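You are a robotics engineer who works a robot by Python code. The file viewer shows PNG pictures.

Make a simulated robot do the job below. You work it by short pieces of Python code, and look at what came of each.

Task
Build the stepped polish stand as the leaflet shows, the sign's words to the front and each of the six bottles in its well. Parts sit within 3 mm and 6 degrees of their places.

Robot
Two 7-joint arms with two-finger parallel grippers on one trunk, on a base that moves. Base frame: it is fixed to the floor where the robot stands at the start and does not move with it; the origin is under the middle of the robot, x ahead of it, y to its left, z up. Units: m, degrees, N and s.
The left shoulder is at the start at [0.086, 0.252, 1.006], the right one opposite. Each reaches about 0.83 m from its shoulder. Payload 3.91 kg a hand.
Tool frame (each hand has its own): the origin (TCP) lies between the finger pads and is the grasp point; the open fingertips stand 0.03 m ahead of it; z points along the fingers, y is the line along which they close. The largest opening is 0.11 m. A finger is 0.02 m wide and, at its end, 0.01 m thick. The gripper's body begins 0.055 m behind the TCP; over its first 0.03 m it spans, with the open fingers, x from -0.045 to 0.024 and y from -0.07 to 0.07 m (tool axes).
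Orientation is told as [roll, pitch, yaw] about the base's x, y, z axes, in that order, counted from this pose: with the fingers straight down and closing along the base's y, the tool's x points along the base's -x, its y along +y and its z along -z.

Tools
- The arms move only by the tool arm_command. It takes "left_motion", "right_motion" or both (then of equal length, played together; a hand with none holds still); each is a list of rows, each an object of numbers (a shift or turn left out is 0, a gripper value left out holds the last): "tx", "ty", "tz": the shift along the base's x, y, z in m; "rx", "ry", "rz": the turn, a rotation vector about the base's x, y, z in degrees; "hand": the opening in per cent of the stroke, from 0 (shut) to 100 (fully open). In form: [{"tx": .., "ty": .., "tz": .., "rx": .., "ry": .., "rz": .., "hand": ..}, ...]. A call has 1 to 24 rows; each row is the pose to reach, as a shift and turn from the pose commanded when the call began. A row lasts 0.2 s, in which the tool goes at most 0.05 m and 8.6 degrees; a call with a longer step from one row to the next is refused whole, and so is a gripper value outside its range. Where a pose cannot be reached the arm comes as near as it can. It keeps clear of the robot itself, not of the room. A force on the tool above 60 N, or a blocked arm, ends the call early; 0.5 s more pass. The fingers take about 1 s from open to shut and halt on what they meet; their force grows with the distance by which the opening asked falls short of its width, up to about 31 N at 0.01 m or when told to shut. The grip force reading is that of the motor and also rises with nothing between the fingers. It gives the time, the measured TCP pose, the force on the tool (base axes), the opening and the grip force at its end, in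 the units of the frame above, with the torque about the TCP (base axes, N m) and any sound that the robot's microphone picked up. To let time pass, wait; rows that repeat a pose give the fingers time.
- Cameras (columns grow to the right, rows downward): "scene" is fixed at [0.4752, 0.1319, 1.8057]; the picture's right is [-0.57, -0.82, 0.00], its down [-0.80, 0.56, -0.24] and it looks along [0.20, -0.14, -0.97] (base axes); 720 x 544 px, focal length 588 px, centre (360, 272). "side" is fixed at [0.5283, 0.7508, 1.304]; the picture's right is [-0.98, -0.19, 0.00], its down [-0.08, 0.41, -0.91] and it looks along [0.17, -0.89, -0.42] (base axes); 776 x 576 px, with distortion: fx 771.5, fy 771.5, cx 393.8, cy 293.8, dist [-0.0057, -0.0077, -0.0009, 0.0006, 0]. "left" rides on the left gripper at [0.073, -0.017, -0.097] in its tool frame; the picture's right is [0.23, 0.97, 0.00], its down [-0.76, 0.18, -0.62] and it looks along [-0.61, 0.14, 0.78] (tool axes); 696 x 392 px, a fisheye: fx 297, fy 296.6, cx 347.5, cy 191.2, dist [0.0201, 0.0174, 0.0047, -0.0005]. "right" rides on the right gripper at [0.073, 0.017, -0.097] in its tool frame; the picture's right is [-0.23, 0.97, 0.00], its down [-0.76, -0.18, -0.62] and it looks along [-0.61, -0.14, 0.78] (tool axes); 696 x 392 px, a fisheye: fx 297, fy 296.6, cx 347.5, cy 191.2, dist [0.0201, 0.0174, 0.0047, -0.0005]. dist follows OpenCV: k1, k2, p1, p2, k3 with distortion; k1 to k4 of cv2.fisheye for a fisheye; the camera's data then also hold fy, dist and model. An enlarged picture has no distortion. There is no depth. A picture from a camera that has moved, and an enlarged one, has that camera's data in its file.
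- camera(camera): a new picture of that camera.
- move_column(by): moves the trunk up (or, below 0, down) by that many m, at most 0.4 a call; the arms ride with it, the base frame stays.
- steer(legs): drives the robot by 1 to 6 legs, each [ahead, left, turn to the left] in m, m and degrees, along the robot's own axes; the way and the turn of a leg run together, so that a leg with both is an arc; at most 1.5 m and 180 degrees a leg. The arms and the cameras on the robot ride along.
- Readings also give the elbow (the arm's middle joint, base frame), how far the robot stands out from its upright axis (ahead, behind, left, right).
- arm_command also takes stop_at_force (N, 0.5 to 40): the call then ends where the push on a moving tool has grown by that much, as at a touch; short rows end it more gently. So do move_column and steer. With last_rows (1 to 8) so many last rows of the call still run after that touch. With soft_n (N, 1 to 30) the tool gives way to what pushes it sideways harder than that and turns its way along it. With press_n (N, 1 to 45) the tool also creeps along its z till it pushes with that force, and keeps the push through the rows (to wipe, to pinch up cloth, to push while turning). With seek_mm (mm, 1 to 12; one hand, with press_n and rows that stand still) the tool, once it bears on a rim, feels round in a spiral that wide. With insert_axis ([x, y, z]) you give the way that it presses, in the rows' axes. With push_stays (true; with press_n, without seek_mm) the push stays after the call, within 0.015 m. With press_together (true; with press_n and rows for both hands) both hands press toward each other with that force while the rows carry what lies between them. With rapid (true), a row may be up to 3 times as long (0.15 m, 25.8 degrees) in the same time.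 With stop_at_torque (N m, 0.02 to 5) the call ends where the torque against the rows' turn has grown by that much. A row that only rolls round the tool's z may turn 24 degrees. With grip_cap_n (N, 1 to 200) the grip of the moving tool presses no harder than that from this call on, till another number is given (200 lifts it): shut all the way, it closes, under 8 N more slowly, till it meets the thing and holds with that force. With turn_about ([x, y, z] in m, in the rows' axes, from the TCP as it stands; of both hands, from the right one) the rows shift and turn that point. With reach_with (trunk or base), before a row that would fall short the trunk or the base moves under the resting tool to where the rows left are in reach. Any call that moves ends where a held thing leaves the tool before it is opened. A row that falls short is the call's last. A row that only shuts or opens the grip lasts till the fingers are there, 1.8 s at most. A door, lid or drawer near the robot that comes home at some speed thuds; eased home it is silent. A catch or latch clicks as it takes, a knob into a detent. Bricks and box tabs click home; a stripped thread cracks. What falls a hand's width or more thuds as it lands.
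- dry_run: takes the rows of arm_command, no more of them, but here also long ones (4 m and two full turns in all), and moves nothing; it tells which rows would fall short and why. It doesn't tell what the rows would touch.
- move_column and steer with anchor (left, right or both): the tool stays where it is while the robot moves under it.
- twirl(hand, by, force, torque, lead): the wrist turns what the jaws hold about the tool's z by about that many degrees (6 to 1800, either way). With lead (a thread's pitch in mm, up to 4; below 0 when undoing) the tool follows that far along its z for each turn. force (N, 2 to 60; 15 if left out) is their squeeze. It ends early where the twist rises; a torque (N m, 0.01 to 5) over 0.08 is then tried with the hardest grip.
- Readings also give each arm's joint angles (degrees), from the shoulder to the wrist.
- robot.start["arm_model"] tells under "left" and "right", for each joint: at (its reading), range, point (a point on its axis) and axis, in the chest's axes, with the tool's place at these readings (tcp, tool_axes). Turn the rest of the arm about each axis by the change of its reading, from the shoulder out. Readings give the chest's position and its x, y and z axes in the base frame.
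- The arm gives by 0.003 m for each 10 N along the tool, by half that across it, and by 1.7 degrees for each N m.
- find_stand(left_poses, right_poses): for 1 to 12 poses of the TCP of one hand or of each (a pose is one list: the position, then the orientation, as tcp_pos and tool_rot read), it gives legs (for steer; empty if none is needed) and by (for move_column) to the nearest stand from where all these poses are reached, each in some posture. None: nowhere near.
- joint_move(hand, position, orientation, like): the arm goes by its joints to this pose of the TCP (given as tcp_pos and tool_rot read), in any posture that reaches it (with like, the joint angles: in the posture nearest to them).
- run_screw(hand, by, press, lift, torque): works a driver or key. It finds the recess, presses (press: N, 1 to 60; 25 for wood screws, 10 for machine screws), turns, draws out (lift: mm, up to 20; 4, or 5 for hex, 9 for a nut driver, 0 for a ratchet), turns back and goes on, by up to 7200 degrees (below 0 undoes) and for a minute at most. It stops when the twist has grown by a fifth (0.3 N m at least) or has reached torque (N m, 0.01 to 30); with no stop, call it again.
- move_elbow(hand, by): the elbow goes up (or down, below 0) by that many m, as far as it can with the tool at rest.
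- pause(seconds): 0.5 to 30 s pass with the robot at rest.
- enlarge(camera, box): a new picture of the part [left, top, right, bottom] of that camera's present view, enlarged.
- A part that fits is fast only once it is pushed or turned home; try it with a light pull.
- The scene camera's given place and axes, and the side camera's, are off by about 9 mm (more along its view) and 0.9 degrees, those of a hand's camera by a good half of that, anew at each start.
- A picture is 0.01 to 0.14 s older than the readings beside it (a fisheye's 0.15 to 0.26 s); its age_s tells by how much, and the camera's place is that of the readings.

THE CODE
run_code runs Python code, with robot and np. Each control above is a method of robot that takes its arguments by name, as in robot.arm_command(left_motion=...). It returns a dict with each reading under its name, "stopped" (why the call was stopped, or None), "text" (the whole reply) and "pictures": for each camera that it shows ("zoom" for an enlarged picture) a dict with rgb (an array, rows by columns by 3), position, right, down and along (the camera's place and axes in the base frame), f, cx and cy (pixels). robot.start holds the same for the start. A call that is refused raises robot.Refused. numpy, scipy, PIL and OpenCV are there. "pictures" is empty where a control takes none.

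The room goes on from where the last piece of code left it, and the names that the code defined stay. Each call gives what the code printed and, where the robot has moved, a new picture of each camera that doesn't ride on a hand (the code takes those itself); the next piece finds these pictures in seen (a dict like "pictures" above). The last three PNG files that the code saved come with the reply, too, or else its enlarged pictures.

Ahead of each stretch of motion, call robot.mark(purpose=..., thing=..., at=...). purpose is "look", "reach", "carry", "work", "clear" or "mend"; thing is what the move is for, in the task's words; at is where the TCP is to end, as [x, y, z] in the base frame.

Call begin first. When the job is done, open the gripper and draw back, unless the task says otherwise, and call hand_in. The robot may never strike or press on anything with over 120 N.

Request:
begin()

```text
The code runs in /workdir/runs/start0.
t: 0.0
left_tcp_pos: [0.425, 0.185, 1.0543]
left_tool_rot: [0.0, 0.0, 0.2]
left_force: [-0.7, -0.6, 0.6]
left_torque: [-0.01, 0.02, 0.0]
left_gripper_width: 0.1097
left_finger_force: 0.1
left_joint angles: [143.5, 40.4, -68.5, 109.5, 116.4, -115.2, 78.0]
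left_elbow: [0.3402, 0.4443, 1.1013]
right_tcp_pos: [0.4079, -0.1403, 1.1117]
right_tool_rot: [0.0, 0.0, -0.1]
right_force: [0.4, 0.9, -0.8]
right_torque: [-0.05, -0.01, 0.0]
right_gripper_width: 0.1099
right_finger_force: 0.1
right_joint angles: [153.5, 32.1, -71.3, 102.0, -56.7, 115.2, -98.4]
right_elbow: [0.3439, -0.4072, 1.1558]
trunk travel left (down, up): [-0.266, 0.249]
robot x, y, heading: [-0.0014, 0.0039, 0.0]
stands out: [0.47, 0.32, 0.519, 0.477]
chest position: [0.0702, -0.0006, 1.0184]
chest axes: [[0.8152, 0.0, -0.5792], [0.0, 1.0, 0.0], [0.5792, 0.0, 0.8152]]
at 0 s; pictures: scene, side
```

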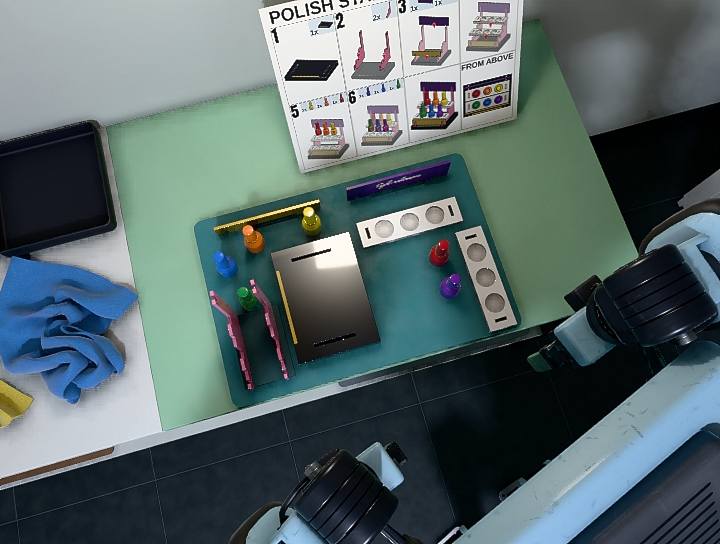

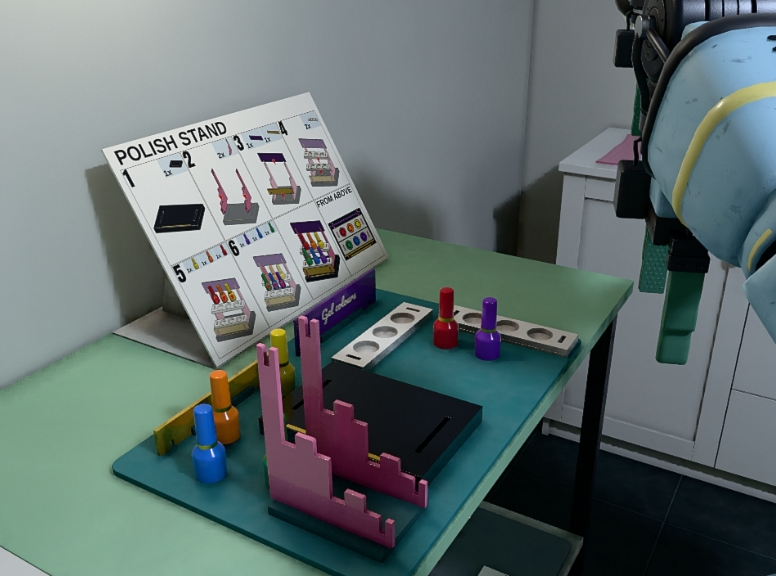

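```python
from PIL import Image
import cv2, json
def save(p,name):
    Image.fromarray(p['rgb'] if isinstance(p,dict) else p).save(name)
print(robot.start.keys())
r=robot.enlarge(camera='scene',box=[255,0,400,100]); z1=r['pictures']['zoom']; print(z1['rgb'].shape, {k:v for k,v in z1.items() if k!='rgb'}); save(z1,'a.png')
r=robot.enlarge(camera='scene',box=[385,0,530,100]); save(r['pictures']['zoom'],'b.png')
r=robot.enlarge(camera='scene',box=[395,45,530,145]); save(r['pictures']['zoom'],'c.png')
print(r['text'])
```

```text
dict_keys(['stopped', 'text', 't', 'left_tcp_pos', 'left_tool_rot', 'left_force', 'left_torque', 'left_gripper_width', 'left_finger_force', 'left_joint angles', 'left_elbow', 'right_tcp_pos', 'right_tool_rot', 'right_force', 'right_torque', 'right_gripper_width', 'right_finger_force', 'right_joint angles', 'right_elbow', 'trunk travel left (down, up)', 'robot x, y, heading', 'stands out', 'chest position', 'chest axes', 'pictures', 'arm_model'])
(544, 720, 3) {'position': array([0.4752, 0.1319, 1.8057]), 'right': array([-0.5729, -0.8196,  0.    ]), 'down': array([-0.7955,  0.5561, -0.2406]), 'along': array([ 0.1972, -0.1378, -0.9706]), 'f': 2921.4, 'cx': 521.4, 'cy': 1350.6, 'age_s': 0.079}
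5.33 times; it has an f, cx and cy of its own
at 0 s; pictures: a.png, b.png, c.png
```

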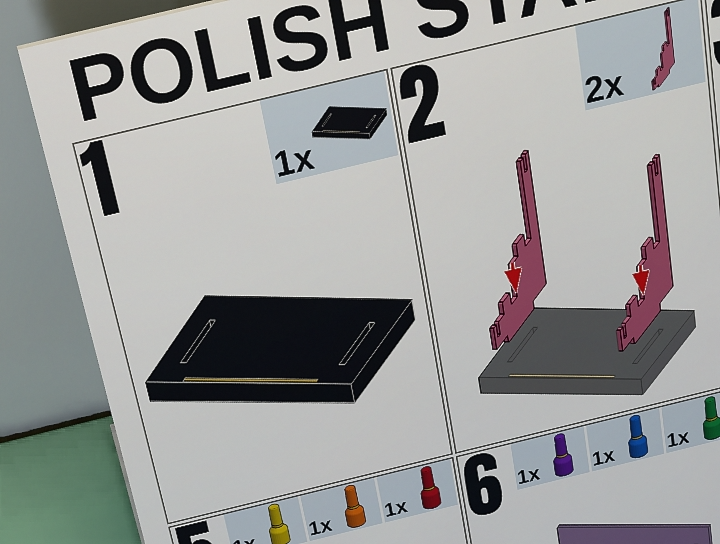

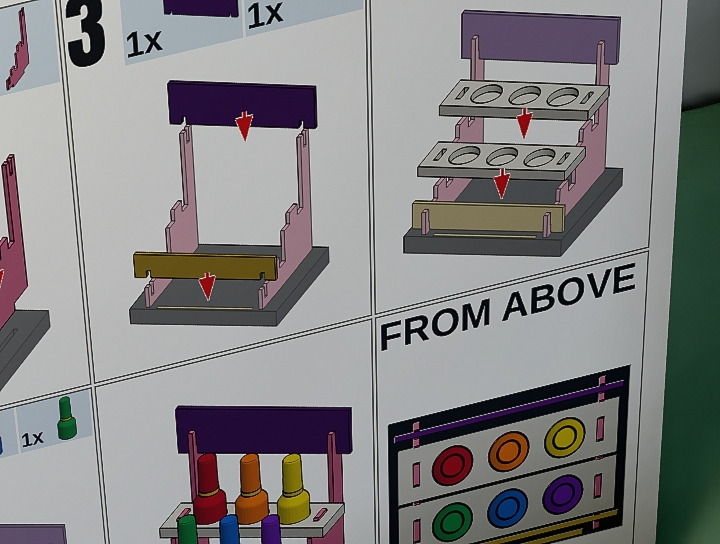

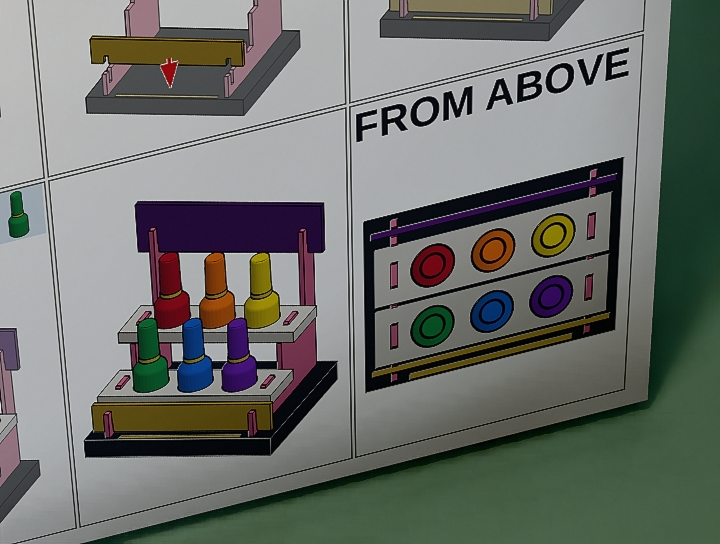

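```python
Z={}
def zoom(cam,box,name):
    r=robot.enlarge(camera=cam,box=box); p=r['pictures']['zoom']; Z[name]=p; save(p,name+'.png'); return p
zoom('scene',[280,80,410,180],'l56')
zoom('scene',[195,265,330,400],'s_sides')
zoom('scene',[255,220,405,370],'s_base')
for k in ['s_sides','s_base']: print({a:b for a,b in Z[k].items() if a!='rgb'},Z[k]['rgb'].shape)
```

```text
{'position': array([0.4752, 0.1319, 1.8057]), 'right': array([-0.5729, -0.8196,  0.    ]), 'down': array([-0.7955,  0.5561, -0.2406]), 'along': array([ 0.1972, -0.1378, -0.9706]), 'f': 2370.8, 'cx': 752.9, 'cy': 28.2, 'age_s': 0.079} (544, 720, 3)
{'position': array([0.4752, 0.1319, 1.8057]), 'right': array([-0.5729, -0.8196,  0.    ]), 'down': array([-0.7955,  0.5561, -0.2406]), 'along': array([ 0.1972, -0.1378, -0.9706]), 'f': 2133.7, 'cx': 468.8, 'cy': 188.6, 'age_s': 0.079} (544, 720, 3)
at 0 s; pictures: l56.png, s_sides.png, s_base.png
```

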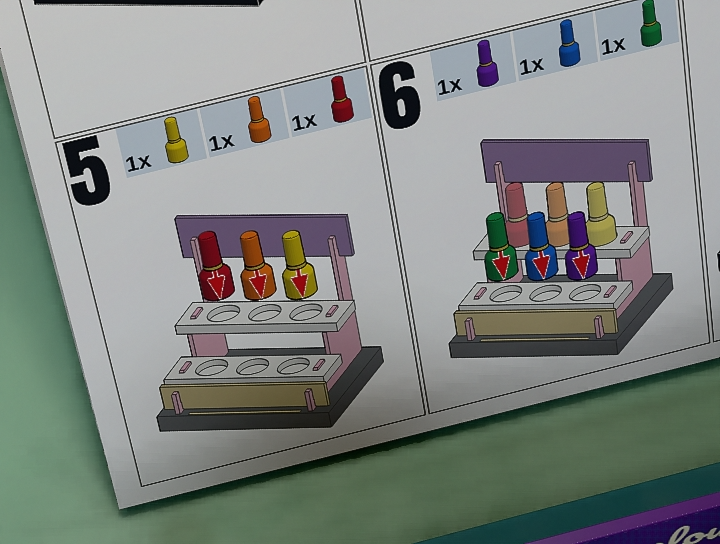

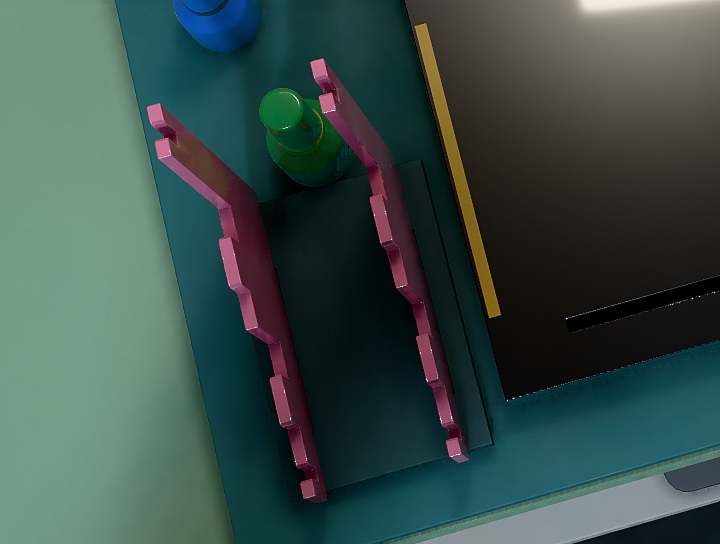

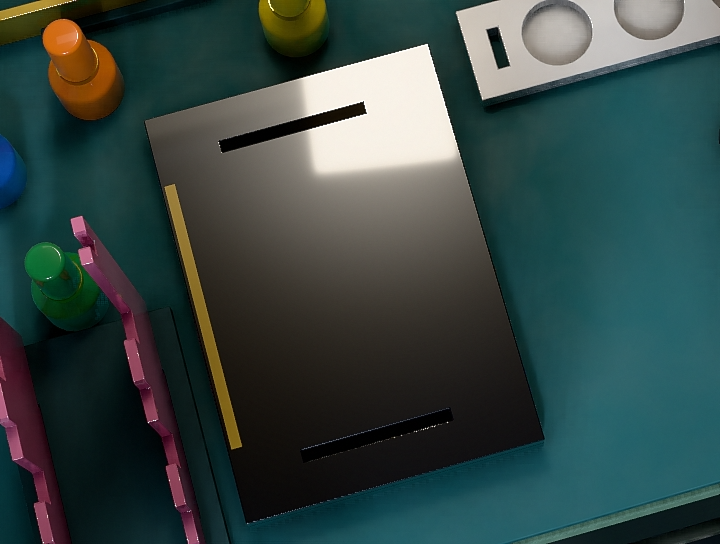

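```python
zoom('side',[230,300,470,570],'d_sides')
zoom('side',[130,315,330,495],'d_rail')
zoom('side',[280,255,450,385],'d_sign')
for k in ['d_sides','d_rail']: print({a:b for a,b in Z[k].items() if a!='rgb'},Z[k]['rgb'].shape)
print(robot.start['arm_model'])
```

```text
{'position': array([0.5283, 0.7508, 1.304 ]), 'right': array([-0.9827, -0.1854,  0.    ]), 'down': array([-0.0775,  0.4109, -0.9084]), 'along': array([ 0.1684, -0.8926, -0.4181]), 'f': 1645.1, 'cx': 481.7, 'cy': -13.4, 'age_s': 0.08} (577, 776, 3)
{'position': array([0.5283, 0.7508, 1.304 ]), 'right': array([-0.9827, -0.1854,  0.    ]), 'down': array([-0.0775,  0.4109, -0.9084]), 'along': array([ 0.1684, -0.8926, -0.4181]), 'f': 2465.8, 'cx': 912.5, 'cy': -67.9, 'age_s': 0.08} (577, 776, 3)
{'left': {'at': [143.54, 40.36, -68.52, 109.55, 116.45, -115.17, 77.95], 'range': [[-66.0, 170.0], [-23.0, 147.0], [-147.0, 147.0], [2.0, 144.0], [-164.0, 164.0], [-115.0, 115.0], [-172.0, 172.0]], 'point': [[0.02, 0.182, 0.0], [0.02, 0.252, 0.0], [0.0652, 0.3167, 0.0612], [0.1726, 0.4463, 0.225], [0.1771, 0.3705, 0.2943], [0.1579, 0.1856, 0.3897], [0.1898, 0.1856, 0.3449]], 'axis': [[0.0, -1.0, 0.0], [-0.8042, 0.0, 0.5943], [-0.4528, -0.6476, -0.6128], [0.8893, -0.279, -0.3623], [0.0915, 0.8848, -0.4568], [-0.7972, -0.2097, -0.566], [-0.579, 0.0002, 0.8154]], 'slides': [False, False, False, False, False, False, False], 'tcp': [0.2679, 0.1856, 0.2348], 'tool_axes': [[-0.8154, -0.001, -0.579], [-0.0007, 1.0, -0.0008], [0.579, -0.0002, -0.8154]]}, 'right': {'at': [153.46, 32.13, -71.32, 101.96, -56.68, 115.16, -98.35], 'range': [[-66.0, 170.0], [-23.0, 147.0], [-147.0, 147.0], [2.0, 144.0], [-164.0, 164.0], [-115.0, 115.0], [-172.0, 172.0]], 'point': [[0.02, -0.182, 0.0], [0.02, -0.252, 0.0], [0.0578, -0.3051, 0.0756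], [0.1441, -0.4049, 0.2699], [0.1412, -0.3276, 0.3375], [0.1122, -0.1406, 0.4261], [0.1441, -0.1406, 0.3813]], 'axis': [[0.0, -1.0, 0.0], [0.8946, 0.0, -0.4468], [0.3784, -0.5319, 0.7576], [-0.9236, -0.2712, 0.2708], [-0.1385, 0.895, 0.424], [-0.806, 0.1469, -0.5734], [0.5798, 0.0006, -0.8148]], 'slides': [False, False, False, False, False, False, False], 'tcp': [0.2224, -0.1405, 0.2713], 'tool_axes': [[-0.8148, 0.0016, -0.5798], [0.0009, 1.0, 0.0015], [0.5798, 0.0006, -0.8148]]}}
at 0 s; pictures: d_sides.png, d_rail.png, d_sign.png
```

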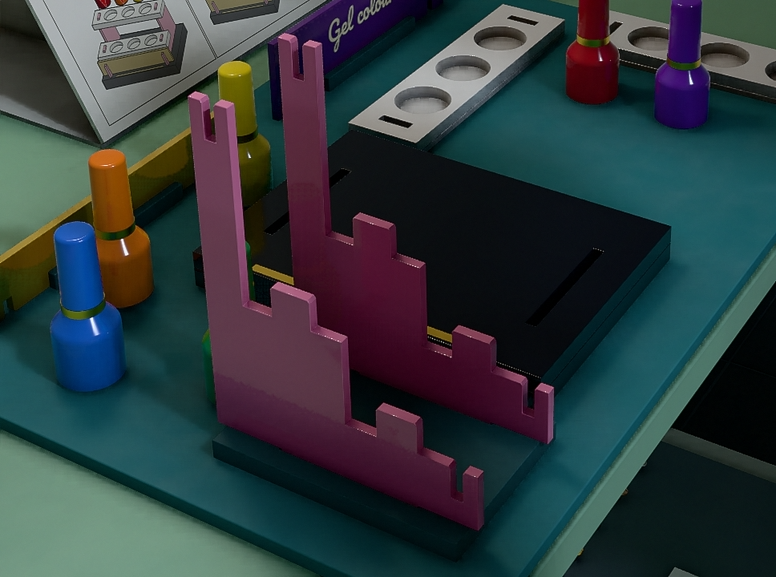

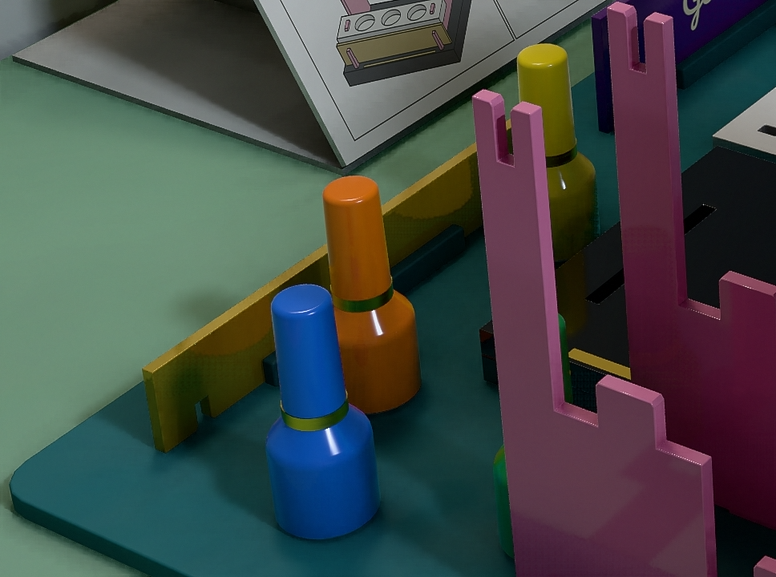

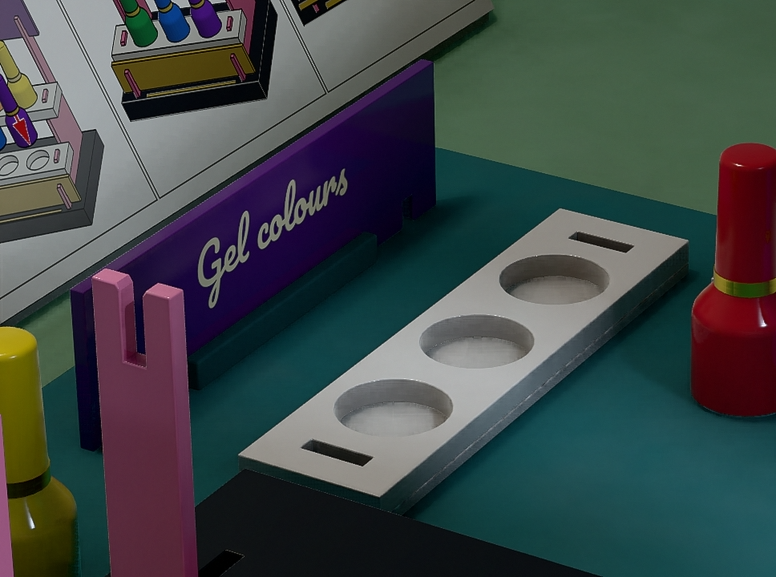

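```python
for c in ['left','right']:
    r=robot.camera(camera=c); p=r['pictures'][c]; Z['h0'+c]=p; save(p,'h0'+c+'.png'); print({a:b for a,b in p.items() if a!='rgb'})
for c in ['scene','side']:
    p=robot.start['pictures'][c]; Z[c+'0']=p; print({a:b for a,b in p.items() if a!='rgb'})
zoom('scene',[335,145,535,345],'s_right')
```

```text
{'position': array([0.3503, 0.1687, 1.1527]), 'right': array([-2.284e-01,  9.736e-01, -1.000e-04]), 'down': array([0.762 , 0.1788, 0.6225]), 'along': array([ 0.606 ,  0.1421, -0.7826]), 'f': 297.0, 'cx': 347.5, 'cy': 191.2, 'fy': 296.6, 'dist': array([ 0.0201,  0.0174,  0.0047, -0.0005]), 'model': 'fisheye', 'age_s': 0.173}
{'position': array([ 0.3351, -0.1233,  1.2073]), 'right': array([2.294e-01, 9.734e-01, 5.000e-04]), 'down': array([ 0.7605, -0.1795,  0.6241]), 'along': array([ 0.6075, -0.1428, -0.7814]), 'f': 297.0, 'cx': 347.5, 'cy': 191.2, 'fy': 296.6, 'dist': array([ 0.0201,  0.0174,  0.0047, -0.0005]), 'model': 'fisheye', 'age_s': 0.208}
{'position': array([0.4752, 0.1319, 1.8057]), 'right': array([-0.5729, -0.8196,  0.    ]), 'down': array([-0.7955,  0.5561, -0.2406]), 'along': array([ 0.1972, -0.1378, -0.9706]), 'f': 588.3, 'cx': 360.0, 'cy': 272.0, 'age_s': 0.079}
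{'position': array([0.5283, 0.7508, 1.304 ]), 'right': array([-0.9827, -0.1854,  0.    ]), 'down': array([-0.0775,  0.4109, -0.9084]), 'along': array([ 0.1684, -0.8926, -0.4181]), 'f': 771.5, 'cx': 393.8, 'cy': 293.8, 'fy': 771.5, 'dist': array([-0.0057, -0.0077, -0.0009,  0.0006,  0.    ]), 'model': 'radial', 'age_s': 0.08}
at 0 s; pictures: h0left.png, h0right.png, s_right.png
```

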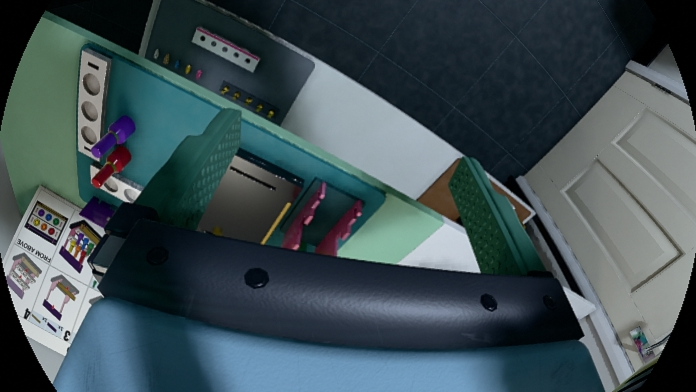

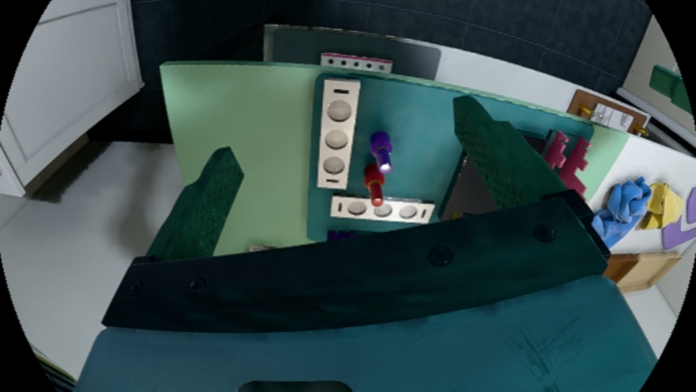

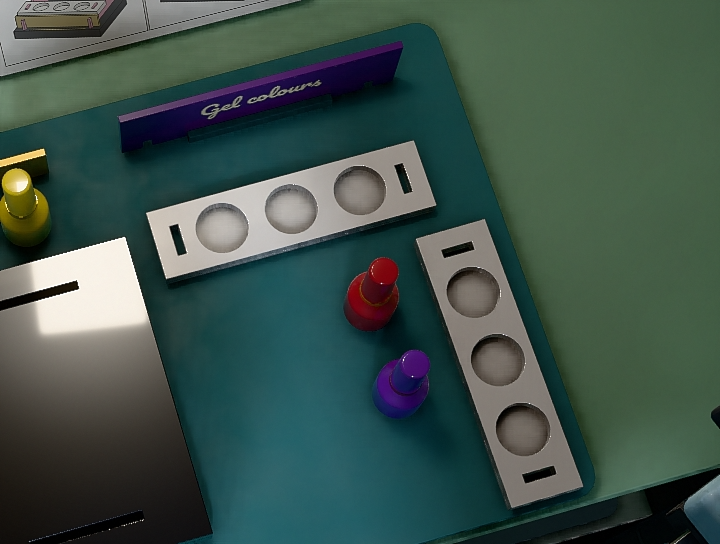

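```python
from scipy.spatial.transform import Rotation as Rot
from scipy.optimize import least_squares
np.set_printoptions(precision=4,suppress=True,linewidth=160)
def camR(p):
    M=np.array([p['right'],p['down'],p['along']],float).T
    U,_,Vt=np.linalg.svd(M); return U@Vt
def Kof(p): return np.array([[p['f'],0,p['cx']],[0,p.get('fy',p['f']),p['cy']],[0,0,1.]])
def raycam(p,u,v):
    m=p.get('model'); pt=np.array([[[u,v]]],float)
    if m=='fisheye': q=cv2.fisheye.undistortPoints(pt,Kof(p),np.array(p['dist'],float))[0,0]
    elif m=='radial': q=cv2.undistortPoints(pt,Kof(p),np.array(p['dist'],float))[0,0]
    else: q=np.array([(u-p['cx'])/p['f'],(v-p['cy'])/p.get('fy',p['f'])])
    d=np.array([q[0],q[1],1.]); return d/np.linalg.norm(d)
def ray(p,u,v): return np.array(p['position'],float), camR(p)@raycam(p,u,v)
def projcam(p,Xc):
    Xc=np.atleast_2d(Xc); m=p.get('model')
    if m=='fisheye':
        r=np.hypot(Xc[:,0],Xc[:,1]); th=np.arctan2(r,Xc[:,2]); k=p['dist']
        td=th*(1+k[0]*th**2+k[1]*th**4+k[2]*th**6+k[3]*th**8)
        q=Xc[:,:2]*(td/np.maximum(r,1e-12))[:,None]
    elif m=='radial':
        return cv2.projectPoints(Xc.reshape(-1,1,3),np.zeros(3),np.zeros(3),Kof(p),np.array(p['dist'],float))[0].reshape(-1,2)
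    else: q=Xc[:,:2]/Xc[:,2:3]
    return q*[p['f'],p.get('fy',p['f'])]+[p['cx'],p['cy']]
def proj(p,X): return projcam(p,(np.atleast_2d(X)-p['position'])@camR(p))
def tri(obs):
    A=np.zeros((3,3));b=np.zeros(3);rs=[ray(*o) for o in obs]
    for o,d in rs:
        M=np.eye(3)-np.outer(d,d);A+=M;b+=M@o
    X=np.linalg.solve(A,b)
    return X,[round(float(np.linalg.norm(np.cross(X-o,d))),4) for o,d in rs]
def onz(p,u,v,z):
    o,d=ray(p,u,v); return o+d*(z-o[2])/d[2]
print('baseC',tri([(Z['s_base'],544,439),(Z['d_sides'],671,226)]))
print('slot n back',tri([(Z['s_base'],452,415),(Z['d_sides'],598,250)]))
print('slot n front',tri([(Z['s_base'],302.5,456.5),(Z['d_sides'],533,324.5)]))
print('S1 top',tri([(Z['s_sides'],155,112),(Z['d_sides'],198,96)]))
print('S2 top',tri([(Z['s_sides'],319,67),(Z['d_sides'],288,37)]))
print('S1 toe',tri([(Z['s_sides'],309,489),(Z['d_sides'],473,471)]))
print('S2 toe',tri([(Z['s_sides'],454,447),(Z['d_sides'],544,388)]))
for n,a,b,c in [('sh1 a',(146,213),(239,455),(434,204)),('sh1 b',(166,279),(381,497),(434,204)),('sh1 c',(436,205),(689,240),(332,196)),('sh1 d',(414,141),(560,208),(330,216))]:
    X,e=tri([(Z['s_right'],*a),(Z['d_sign'],*b)]); print(n,X,e,proj(Z['h0right'],X))
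```

```text
baseC (array([0.5606, 0.0339, 0.8418]), [0.0047, 0.0047])
slot n back (array([0.594 , 0.0619, 0.8413]), [0.0052, 0.0052])
slot n front (array([0.6168, 0.1281, 0.8409]), [0.0047, 0.0047])
S1 top (array([0.741 , 0.2066, 0.9906]), [0.0046, 0.0046])
S2 top (array([0.7212, 0.1504, 0.9912]), [0.0043, 0.0043])
S1 toe (array([0.6209, 0.2478, 0.856 ]), [0.0058, 0.0058])
S2 toe (array([0.6014, 0.1919, 0.8562]), [0.0054, 0.0054])
sh1 a [ 0.7526 -0.0502  0.8349] [0.005, 0.005] [[437.0975 229.8061]]
sh1 b [ 0.7092 -0.0356  0.8346] [0.0048, 0.0048] [[444.3783 211.6576]]
sh1 c [ 0.6495 -0.2047  0.8372] [0.0041, 0.0041] [[343.0954 204.9   ]]
sh1 d [ 0.6925 -0.2193  0.8376] [0.0046, 0.0046] [[340.8955 224.3307]]
at 0 s; pictures: none, as the robot has not moved
```

```python
for n,c,b in [('r0a','right',[290,65,450,235]),('l0a','left',[215,140,375,260]),('l0b','left',[55,35,175,225])]:
    p=zoom(c,b,n); print({a:b for a,b in p.items() if a!='rgb'},p['rgb'].shape)
```

```text
{'position': array([ 0.3351, -0.1233,  1.2073]), 'right': array([0.2294, 0.9734, 0.0005]), 'down': array([ 0.7605, -0.1795,  0.6241]), 'along': array([ 0.6075, -0.1428, -0.7814]), 'f': 1115.1, 'cx': 251.4, 'cy': 523.5, 'age_s': 0.208} (696, 696, 3)
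{'position': array([0.3503, 0.1687, 1.1527]), 'right': array([-0.2284,  0.9736, -0.0001]), 'down': array([0.762 , 0.1788, 0.6225]), 'along': array([ 0.606 ,  0.1421, -0.7826]), 'f': 1203.0, 'cx': 582.5, 'cy': 308.1, 'age_s': 0.173} (696, 696, 3)
{'position': array([0.3503, 0.1687, 1.1527]), 'right': array([-0.2284,  0.9736, -0.0001]), 'down': array([0.762 , 0.1788, 0.6225]), 'along': array([ 0.606 ,  0.1421, -0.7826]), 'f': 689.3, 'cx': 1118.4, 'cy': 583.5, 'age_s': 0.173} (696, 696, 3)
at 0 s; pictures: r0a.png, l0a.png, l0b.png
```

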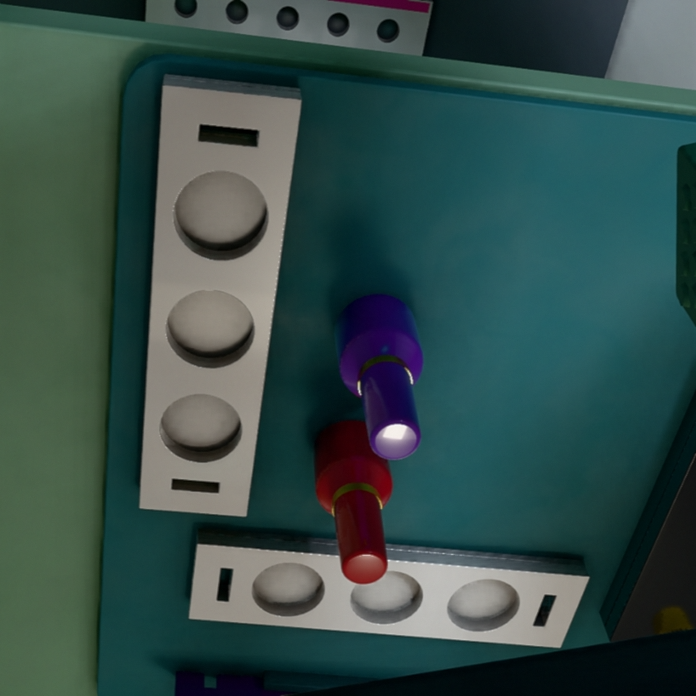

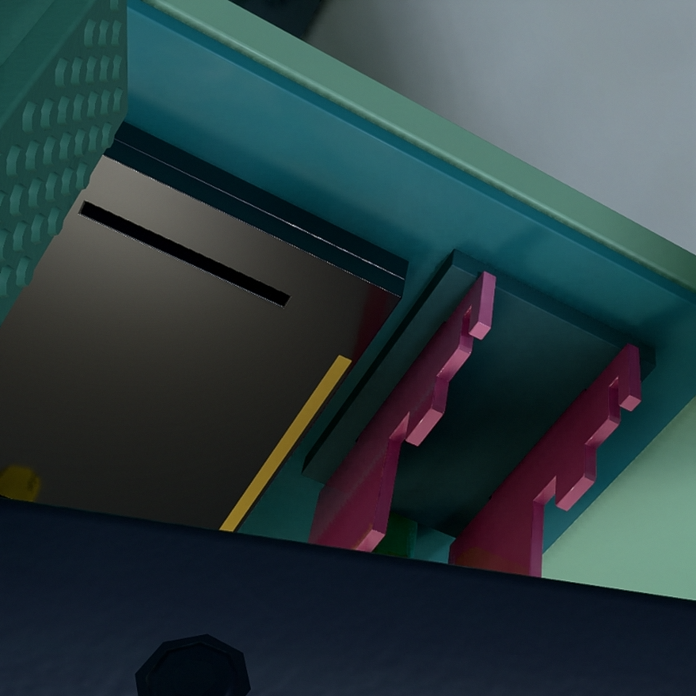

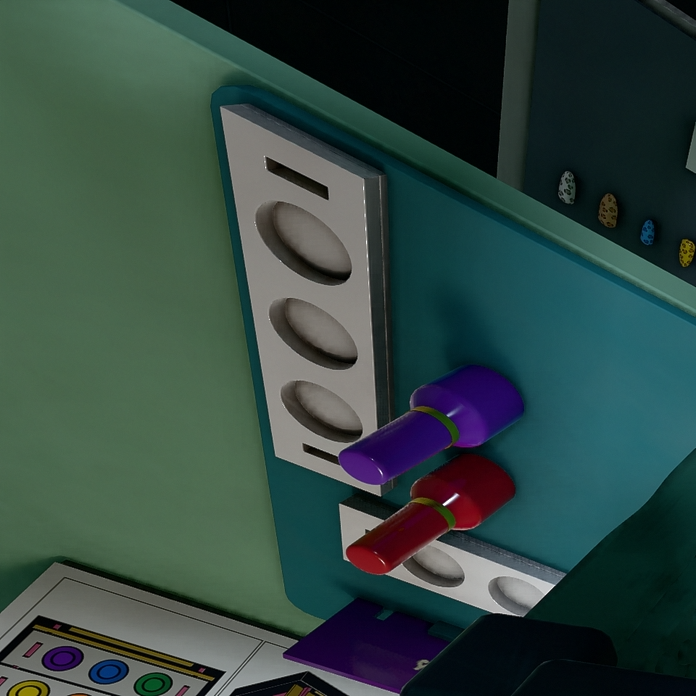

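```python
zoom('side',[235,305,365,402],'d_top')
zoom('side',[255,390,440,527],'d_mid')
zoom('side',[258,450,420,570],'d_low')
```

```text
at 0 s; pictures: d_top.png, d_mid.png, d_low.png
```

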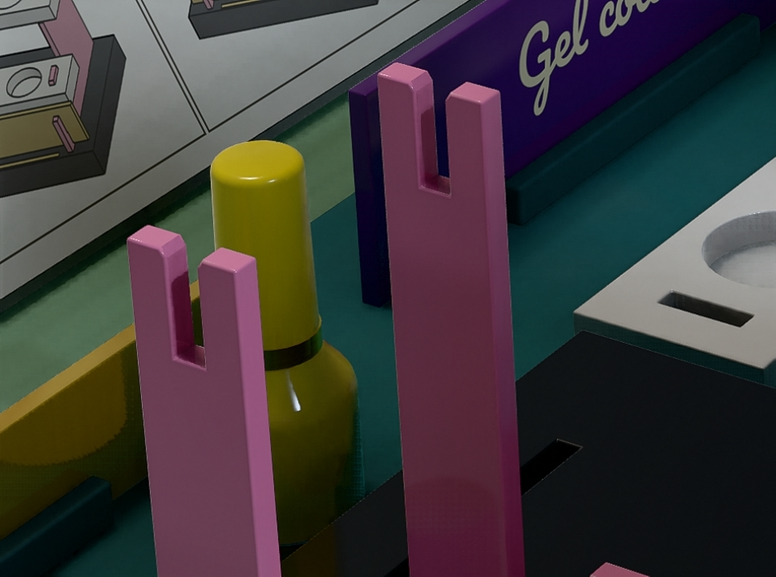

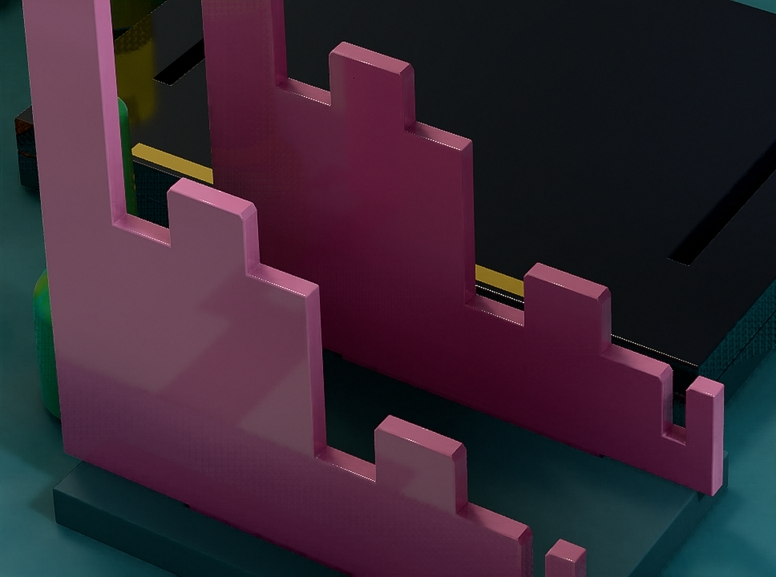

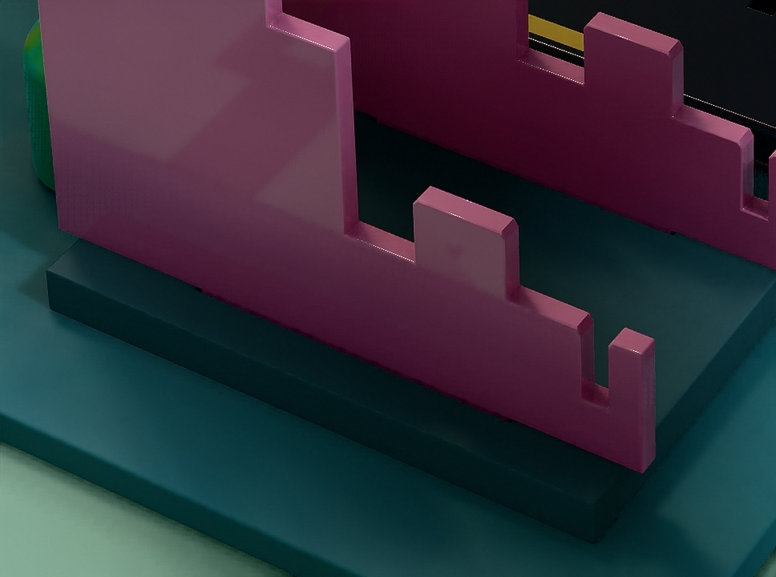

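```python
zoom('side',[420,270,590,390],'d_sh2')
zoom('scene',[200,185,335,287],'s_rail')
zoom('side',[590,180,776,380],'d_grip')
```

```text
at 0 s; pictures: d_sh2.png, s_rail.png, d_grip.png
```

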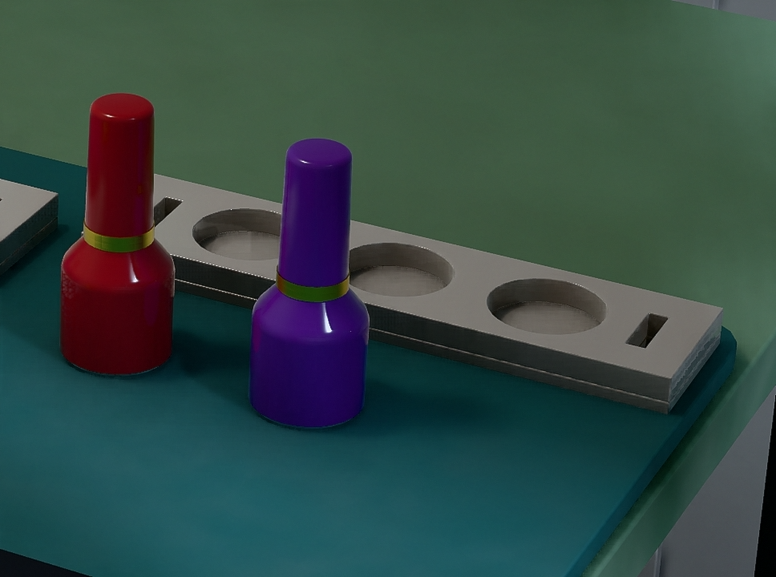

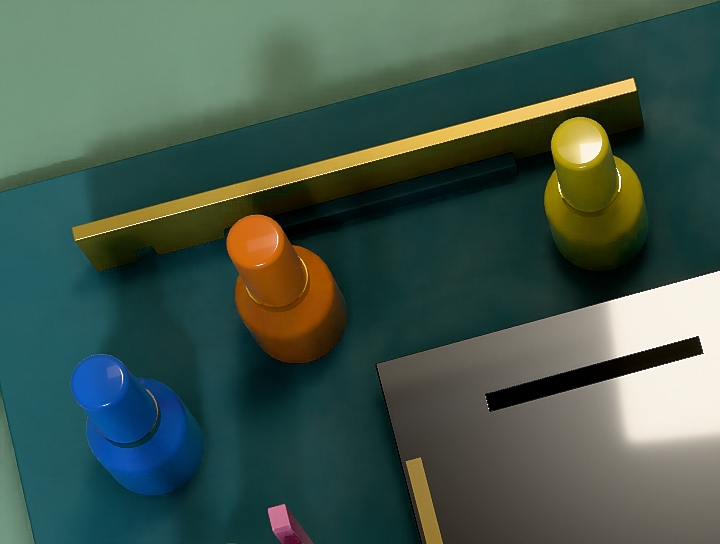

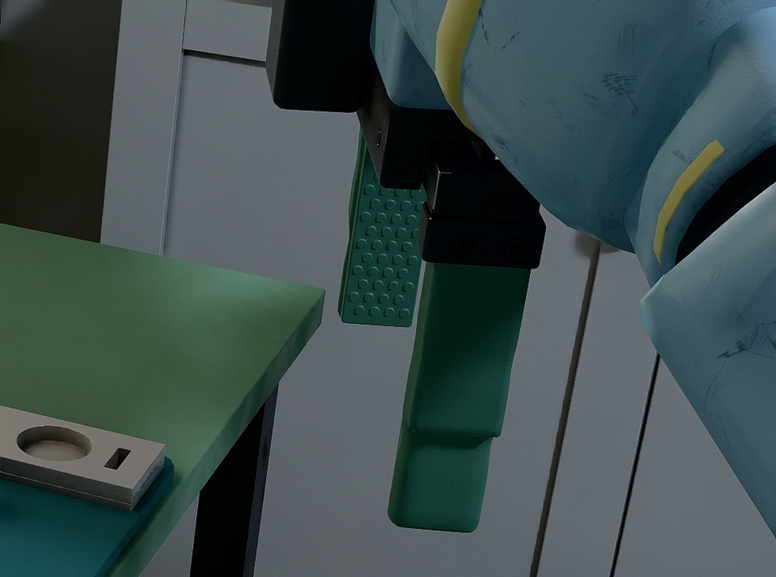

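```python
CAMOF={}
for k in Z:
    CAMOF[k]='scene' if (k.startswith('s_') or k in('l56','scene0')) else 'side' if (k.startswith('d_') or k=='side0') else 'left' if k in('h0left','l0a','l0b') else 'right'
CAMS=['scene','side','left','right']
def corr(p,c6):
    R=camR(p); R2=R@Rot.from_rotvec(c6[3:]).as_matrix(); q=dict(p)
    q['position']=np.array(p['position'])+R@c6[:3]; q['right'],q['down'],q['along']=R2.T; return q
PT={
's2fl':[('s_right',417,239),('r0a',247,516),('l0b',381,496)],
's2fr':[('s_right',485,219),('r0a',140,508),('l0b',276,456)],
's2nr':[('s_right',583,486),('r0a',162,84),('l0b',220,107),('d_sh2',724,307)],
's2nl':[('s_right',511,507),('r0a',301,99),('l0b',366,179),('d_sh2',671,378)],
's1a':[('s_right',146,213),('d_sign',239,455),('r0a',561,647),('d_top',574,312)],
's1b':[('s_right',166,279),('d_sign',381,497),('r0a',589,576)],
's1c':[('s_right',436,205),('d_sign',689,240),('r0a',197,544),('l0b',339,503)],
's1d':[('s_right',414,141),('d_sign',560,208),('r0a',189,618)],
'bA':[('s_base',145,121),('d_mid',15,117)],
'bB':[('s_base',428,44),('d_top',582,331)],
'bC':[('s_base',544,439),('d_sides',671,226)],
'bD':[('s_base',247,523),('l0a',403,297),('d_mid',698,367)],
'bnff':[('s_base',301,450),('l0a',285,307),('d_mid',668,259)],
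'bnfn':[('s_base',304,463),('l0a',291,296),('d_mid',690,264)],
'bnbf':[('s_base',451,409),('l0a',79,212)],
'bnbn':[('s_base',453,421),('l0a',85,201)],
'bfbf':[('s_base',364,102),('d_top',558,439)],
'bfbn':[('s_base',367,114),('d_top',582,448)],
'P1top':[('s_sides',155,112),('d_top',155,235)],
'P2top':[('s_sides',319,67),('d_top',403,72)],
'P1toe':[('s_sides',309,489),('d_low',633,337),('l0a',630,402)],
'P2toe':[('s_sides',454,447),('d_mid',706,385),('l0a',480,331)],
'red':[('s_right',384,271),('d_sh2',122,104),('r0a',364,567),('l0b',367,558)],
'pur':[('s_right',415,363),('d_sh2',319,151),('r0a',395,440),('l0b',362,468)],
'yel':[('s_rail',579,143),('d_top',258,161)],
'ora':[('s_rail',254,240),('d_rail',352,189)],
'blu':[('s_rail',98,381),('d_rail',302,299)],
}
names=list(PT); X0=np.array([tri([(Z[k],u,v) for k,u,v in PT[n]])[0] for n in names])
groups=[[n for n in names if n[:2] in('s1','s2')],[n for n in names if n[0]=='b' and n!='blu'],['P1top','P2top'],['P1toe','P2toe'],['red','pur','yel','ora','blu']]
SIG={'scene':[.005,.005,.008]+[np.radians(.55)]*3,'side':[.005,.005,.008]+[np.radians(.55)]*3,'left':[.003,.003,.004]+[np.radians(.3)]*3,'right':[.003,.003,.004]+[np.radians(.3)]*3}
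def res(x):
    C={c:x[6*i:6*i+6] for i,c in enumerate(CAMS)}; X=x[24:].reshape(-1,3); out=[]
    cc={k:corr(Z[k],C[CAMOF[k]]) for k in set(k for n in names for k,_,_ in PT[n])}
    for n,P in zip(names,X):
        for k,u,v in PT[n]: out+=list((proj(cc[k],P)[0]-[u,v])/1.0)
    for g in groups:
        zz=np.array([X[names.index(n),2] for n in g]); out+=list((zz-zz.mean())/0.0002)
    for c in CAMS: out+=list(C[c]/SIG[c])
    return np.array(out)
s=least_squares(res,np.r_[np.zeros(24),X0.ravel()],x_scale=1e-3,loss='soft_l1',f_scale=2)
CC={c:s.x[6*i:6*i+6] for i,c in enumerate(CAMS)}
for c in CAMS: print(c,CC[c][:3]*1000,np.degrees(CC[c][3:]))
XP=dict(zip(names,s.x[24:].reshape(-1,3)))
def cam(k): return corr(Z[k],CC[CAMOF[k]])
for n in names: print(n,XP[n],[tuple(np.round(proj(cam(k),XP[n])[0]-[u,v],1).tolist()) for k,u,v in PT[n]])
for a,b in [('bA','bB'),('bD','bC'),('bA','bD'),('bB','bC'),('s1a','s1b'),('s1a','s1d'),('s2fl','s2nl'),('s2nr','s2nl'),('bnff','bnbf'),('bnff','bnfn'),('bnbf','bfbf')]:
    d=XP[b]-XP[a]; print(a,b,round(np.linalg.norm(d)*1000,1),round(np.degrees(np.arctan2(d[1],d[0])),2))
```

```text
scene [ 2.208   9.1668 -7.307 ] [ 1.0307 -0.1347  0.6944]
side [ 1.1784  1.2996 -3.1092] [-0.4923  0.0042  0.3005]
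left [-1.5937 -1.5539  1.021 ] [-0.1658 -0.3244 -0.0028]
right [1.1706 4.1971 1.9797] [-0.4146  0.3949  0.1089]
s2fl [ 0.643  -0.1933  0.8188] [(-0.8, 0.1), (-0.8, -0.4), (0.1, 0.3)]
s2fr [ 0.6277 -0.2383  0.8188] [(-0.2, 0.1), (-0.2, -0.2), (-0.0, 0.3)]
s2nr [ 0.4533 -0.1781  0.8189] [(0.9, 0.2), (-0.1, 0.5), (0.7, -1.4), (-0.6, 0.1)]
s2nl [ 0.469  -0.1329  0.8188] [(0.6, 0.7), (0.2, 0.2), (-0.2, 0.0), (-0.3, 0.1)]
s1a [ 0.7606 -0.0606  0.8187] [(-0.0, 0.0), (-0.4, -0.2), (0.2, 0.3), (0.4, 0.0)]
s1b [ 0.7158 -0.0451  0.8187] [(0.5, 0.2), (-0.1, -0.3), (0.4, 0.1)]
s1c [ 0.6538 -0.2188  0.8188] [(0.6, -0.1), (-0.0, -0.1), (0.3, -0.3), (0.0, 0.5)]
s1d [ 0.6983 -0.2346  0.8188] [(-0.1, -0.6), (0.3, 0.2), (0.2, 0.1)]
bA [0.8006 0.0947 0.8278] [(-0.8, -1.0), (0.6, 0.2)]
bB [ 0.7527 -0.0383  0.8277] [(-0.7, -0.3), (0.3, -0.2)]
bC [0.564  0.0292 0.8278] [(0.0, 0.0), (-0.1, -0.0)]
bD [0.6119 0.1628 0.8277] [(-0.5, 0.7), (-0.4, 0.3), (0.1, -0.3)]
bnff [0.6252 0.1238 0.8277] [(-0.8, 0.6), (-0.2, -0.3), (-0.1, -0.5)]
bnfn [0.6196 0.1255 0.8279] [(0.1, -0.5), (-0.2, -0.6), (-0.2, 0.6)]
bnbf [0.6006 0.056  0.8278] [(-0.2, -0.4), (0.1, -0.4)]
bnbn [0.5956 0.0581 0.8278] [(0.2, -1.1), (0.6, -0.6)]
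bfbf [0.7466 0.0037 0.8277] [(-0.5, -0.4), (0.3, -0.0)]
bfbn [0.741  0.0061 0.8277] [(-1.0, -0.7), (0.4, -0.1)]
P1top [0.7471 0.2033 0.9825] [(0.6, 0.3), (-0.2, 0.1)]
P2top [0.7268 0.1466 0.9824] [(0.1, 0.4), (-0.2, -0.2)]
P1toe [0.6264 0.2462 0.8449] [(-0.1, -0.7), (0.6, 0.5), (-0.4, 0.9)]
P2toe [0.6062 0.1899 0.8448] [(-0.3, 0.1), (-0.0, -0.2), (-0.0, -0.2)]
red [ 0.6262 -0.143   0.8858] [(0.5, -0.0), (0.6, 1.0), (-0.0, 0.3), (-0.4, 2.5)]
pur [ 0.5697 -0.1226  0.8858] [(0.4, 0.5), (-0.4, -0.2), (-0.1, -0.4), (0.2, 0.2)]
yel [0.8038 0.0057 0.8858] [(0.1, 0.3), (-0.1, -0.2)]
ora [0.836  0.106  0.8858] [(0.7, 0.8), (-1.2, -0.4)]
blu [0.8258 0.1698 0.8858] [(0.4, 0.1), (-0.3, 0.2)]
bA bB 141.4 -109.79
bD bC 142.0 -109.73
bA bD 200.6 160.16
bB bC 200.4 160.31
s1a s1b 47.4 160.84
s1a s1d 184.8 -109.69
s2fl s2nl 184.1 160.84
s2nr s2nl 47.9 70.84
bnff bnbf 72.2 -109.93
bnff bnfn 5.9 163.41
bnbf bfbf 155.0 -19.71
at 0 s; pictures: none, as the robot has not moved
```

```python
def onplane(p,u,v,P,n):
    o,d=ray(p,u,v); return o+d*np.dot(P-o,n)/np.dot(d,n)
d=XP['P1top']-XP['P1toe']; print(np.degrees(np.arctan2(d[1],d[0]))); d=XP['P2top']-XP['P2toe']; print(np.degrees(np.arctan2(d[1],d[0])))
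ya=np.radians(-19.7); U=np.array([np.cos(ya),np.sin(ya),0]); V=np.array([-np.sin(ya),np.cos(ya),0])
P=XP['P1toe']+V*0.0025
O=onplane(cam('d_low'),642,473,P,V); print(O)
for k,pts in [('d_low',[(642,473),(642,348),(612,341),(609,347),(609,408),(581,399),(581,332),(577,326),(505,300),(504,232),(499,225),(417,198),(413,202),(415,263),(344,236),(333,52),(266,26),(58,230),(197,290),(512,420)]),('d_mid',[(247,274),(243,220),(238,213),(171,190),(167,195),(170,246),(113,225)]),('d_top',[(237,274),(203,263),(198,268),(206,369),(173,358),(164,255),(158,250),(127,239)])]:
    for u,v in pts:
        X=onplane(cam(k),u,v,P,V)-O; print(k,(u,v),round(X@U*1000,1),round(X[2]*1000,1))
def uvz(X): return np.round(np.array([X@U,X@V,X[2]])*1000,1)
print('sign TR',[uvz(tri(o)[0]) for o in [[(cam('s_right'),403,46),(cam('d_sign'),433,63)],[(cam('s_right'),403,46),(cam('l0b'),285,652)]]])
print('sign TL',uvz(tri([(cam('s_right'),120,123),(cam('d_top'),364,95)])[0]),'BL',uvz(tri([(cam('s_right'),123,153),(cam('d_top'),378,307)])[0]))
print('rail TL',uvz(tri([(cam('s_rail'),76,240),(cam('d_rail'),153,374)])[0]),'BL',uvz(tri([(cam('s_rail'),100,271),(cam('d_rail'),166,452)])[0]))
for n in XP: print(n,uvz(XP[n]))
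```

```text
-19.586353968956217
-19.751710822048334
[0.6244 0.2496 0.8164]
d_low (642, 473) 0.0 0.0
d_low (642, 348) -0.2 29.4
d_low (612, 341) 6.1 28.2
d_low (609, 347) 6.7 26.5
d_low (609, 408) 6.9 12.2
d_low (581, 399) 12.8 11.6
d_low (581, 332) 12.6 27.4
d_low (577, 326) 13.4 28.4
d_low (505, 300) 28.8 27.7
d_low (504, 232) 28.6 43.5
d_low (499, 225) 29.7 44.6
d_low (417, 198) 47.5 43.4
d_low (413, 202) 48.4 42.1
d_low (415, 263) 48.5 27.9
d_low (344, 236) 64.5 27.5
d_low (333, 52) 64.8 69.7
d_low (266, 26) 79.8 69.9
d_low (58, 230) 134.8 -0.6
d_low (197, 290) 100.6 -1.0
d_low (512, 420) 28.0 -0.4
d_mid (247, 274) 79.4 70.3
d_mid (243, 220) 79.6 84.0
d_mid (238, 213) 80.8 85.4
d_mid (171, 190) 98.1 85.0
d_mid (167, 195) 99.3 83.3
d_mid (170, 246) 99.5 70.1
d_mid (113, 225) 114.7 69.9
d_top (237, 274) 114.4 165.4
d_top (203, 263) 120.6 165.5
d_top (198, 268) 121.6 164.4
d_top (206, 369) 121.7 147.6
d_top (173, 358) 127.8 147.7
d_top (164, 255) 127.7 164.8
d_top (158, 250) 128.8 165.3
d_top (127, 239) 134.5 165.6
sign TR [array([786.7,  11.4, 858.5]), array([787.8,  10.9, 856.5])]
sign TL [786.1 202.3 858.9] BL [786.4 201.7 806.8]
rail TL [786.5 442.9 837.9] BL [786.3 442.7 806.9]
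s2fl [670.5  34.7 818.8]
s2fr [671.3 -12.7 818.8]
s2nr [486.8 -14.9 818.9]
s2nl [486.4  33.  818.8]
s1a [736.5 199.3 818.7]
s1b [689.1 198.8 818.7]
s1c [689.3  14.4 818.8]
s1d [736.5  14.5 818.8]
bA [721.8 359.1 827.8]
bB [721.5 217.6 827.7]
bC [521.1 217.6 827.8]
bD [521.2 359.5 827.7]
bnff [546.9 327.3 827.7]
bnfn [541.  327.  827.9]
bnbf [546.6 255.2 827.8]
bnbn [541.2 255.5 827.8]
bfbf [701.6 255.1 827.7]
bfbn [695.6 255.5 827.7]
P1top [634.9 443.2 982.5]
P2top [634.9 383.  982.4]
P1toe [506.8 443.  844.9]
P2toe [506.7 383.1 844.8]
red [637.7  76.5 885.8]
pur [577.7  76.6 885.8]
yel [754.8 276.3 885.8]
ora [751.4 381.6 885.8]
blu [720.2 438.2 885.8]
at 0 s; pictures: none, as the robot has not moved
```

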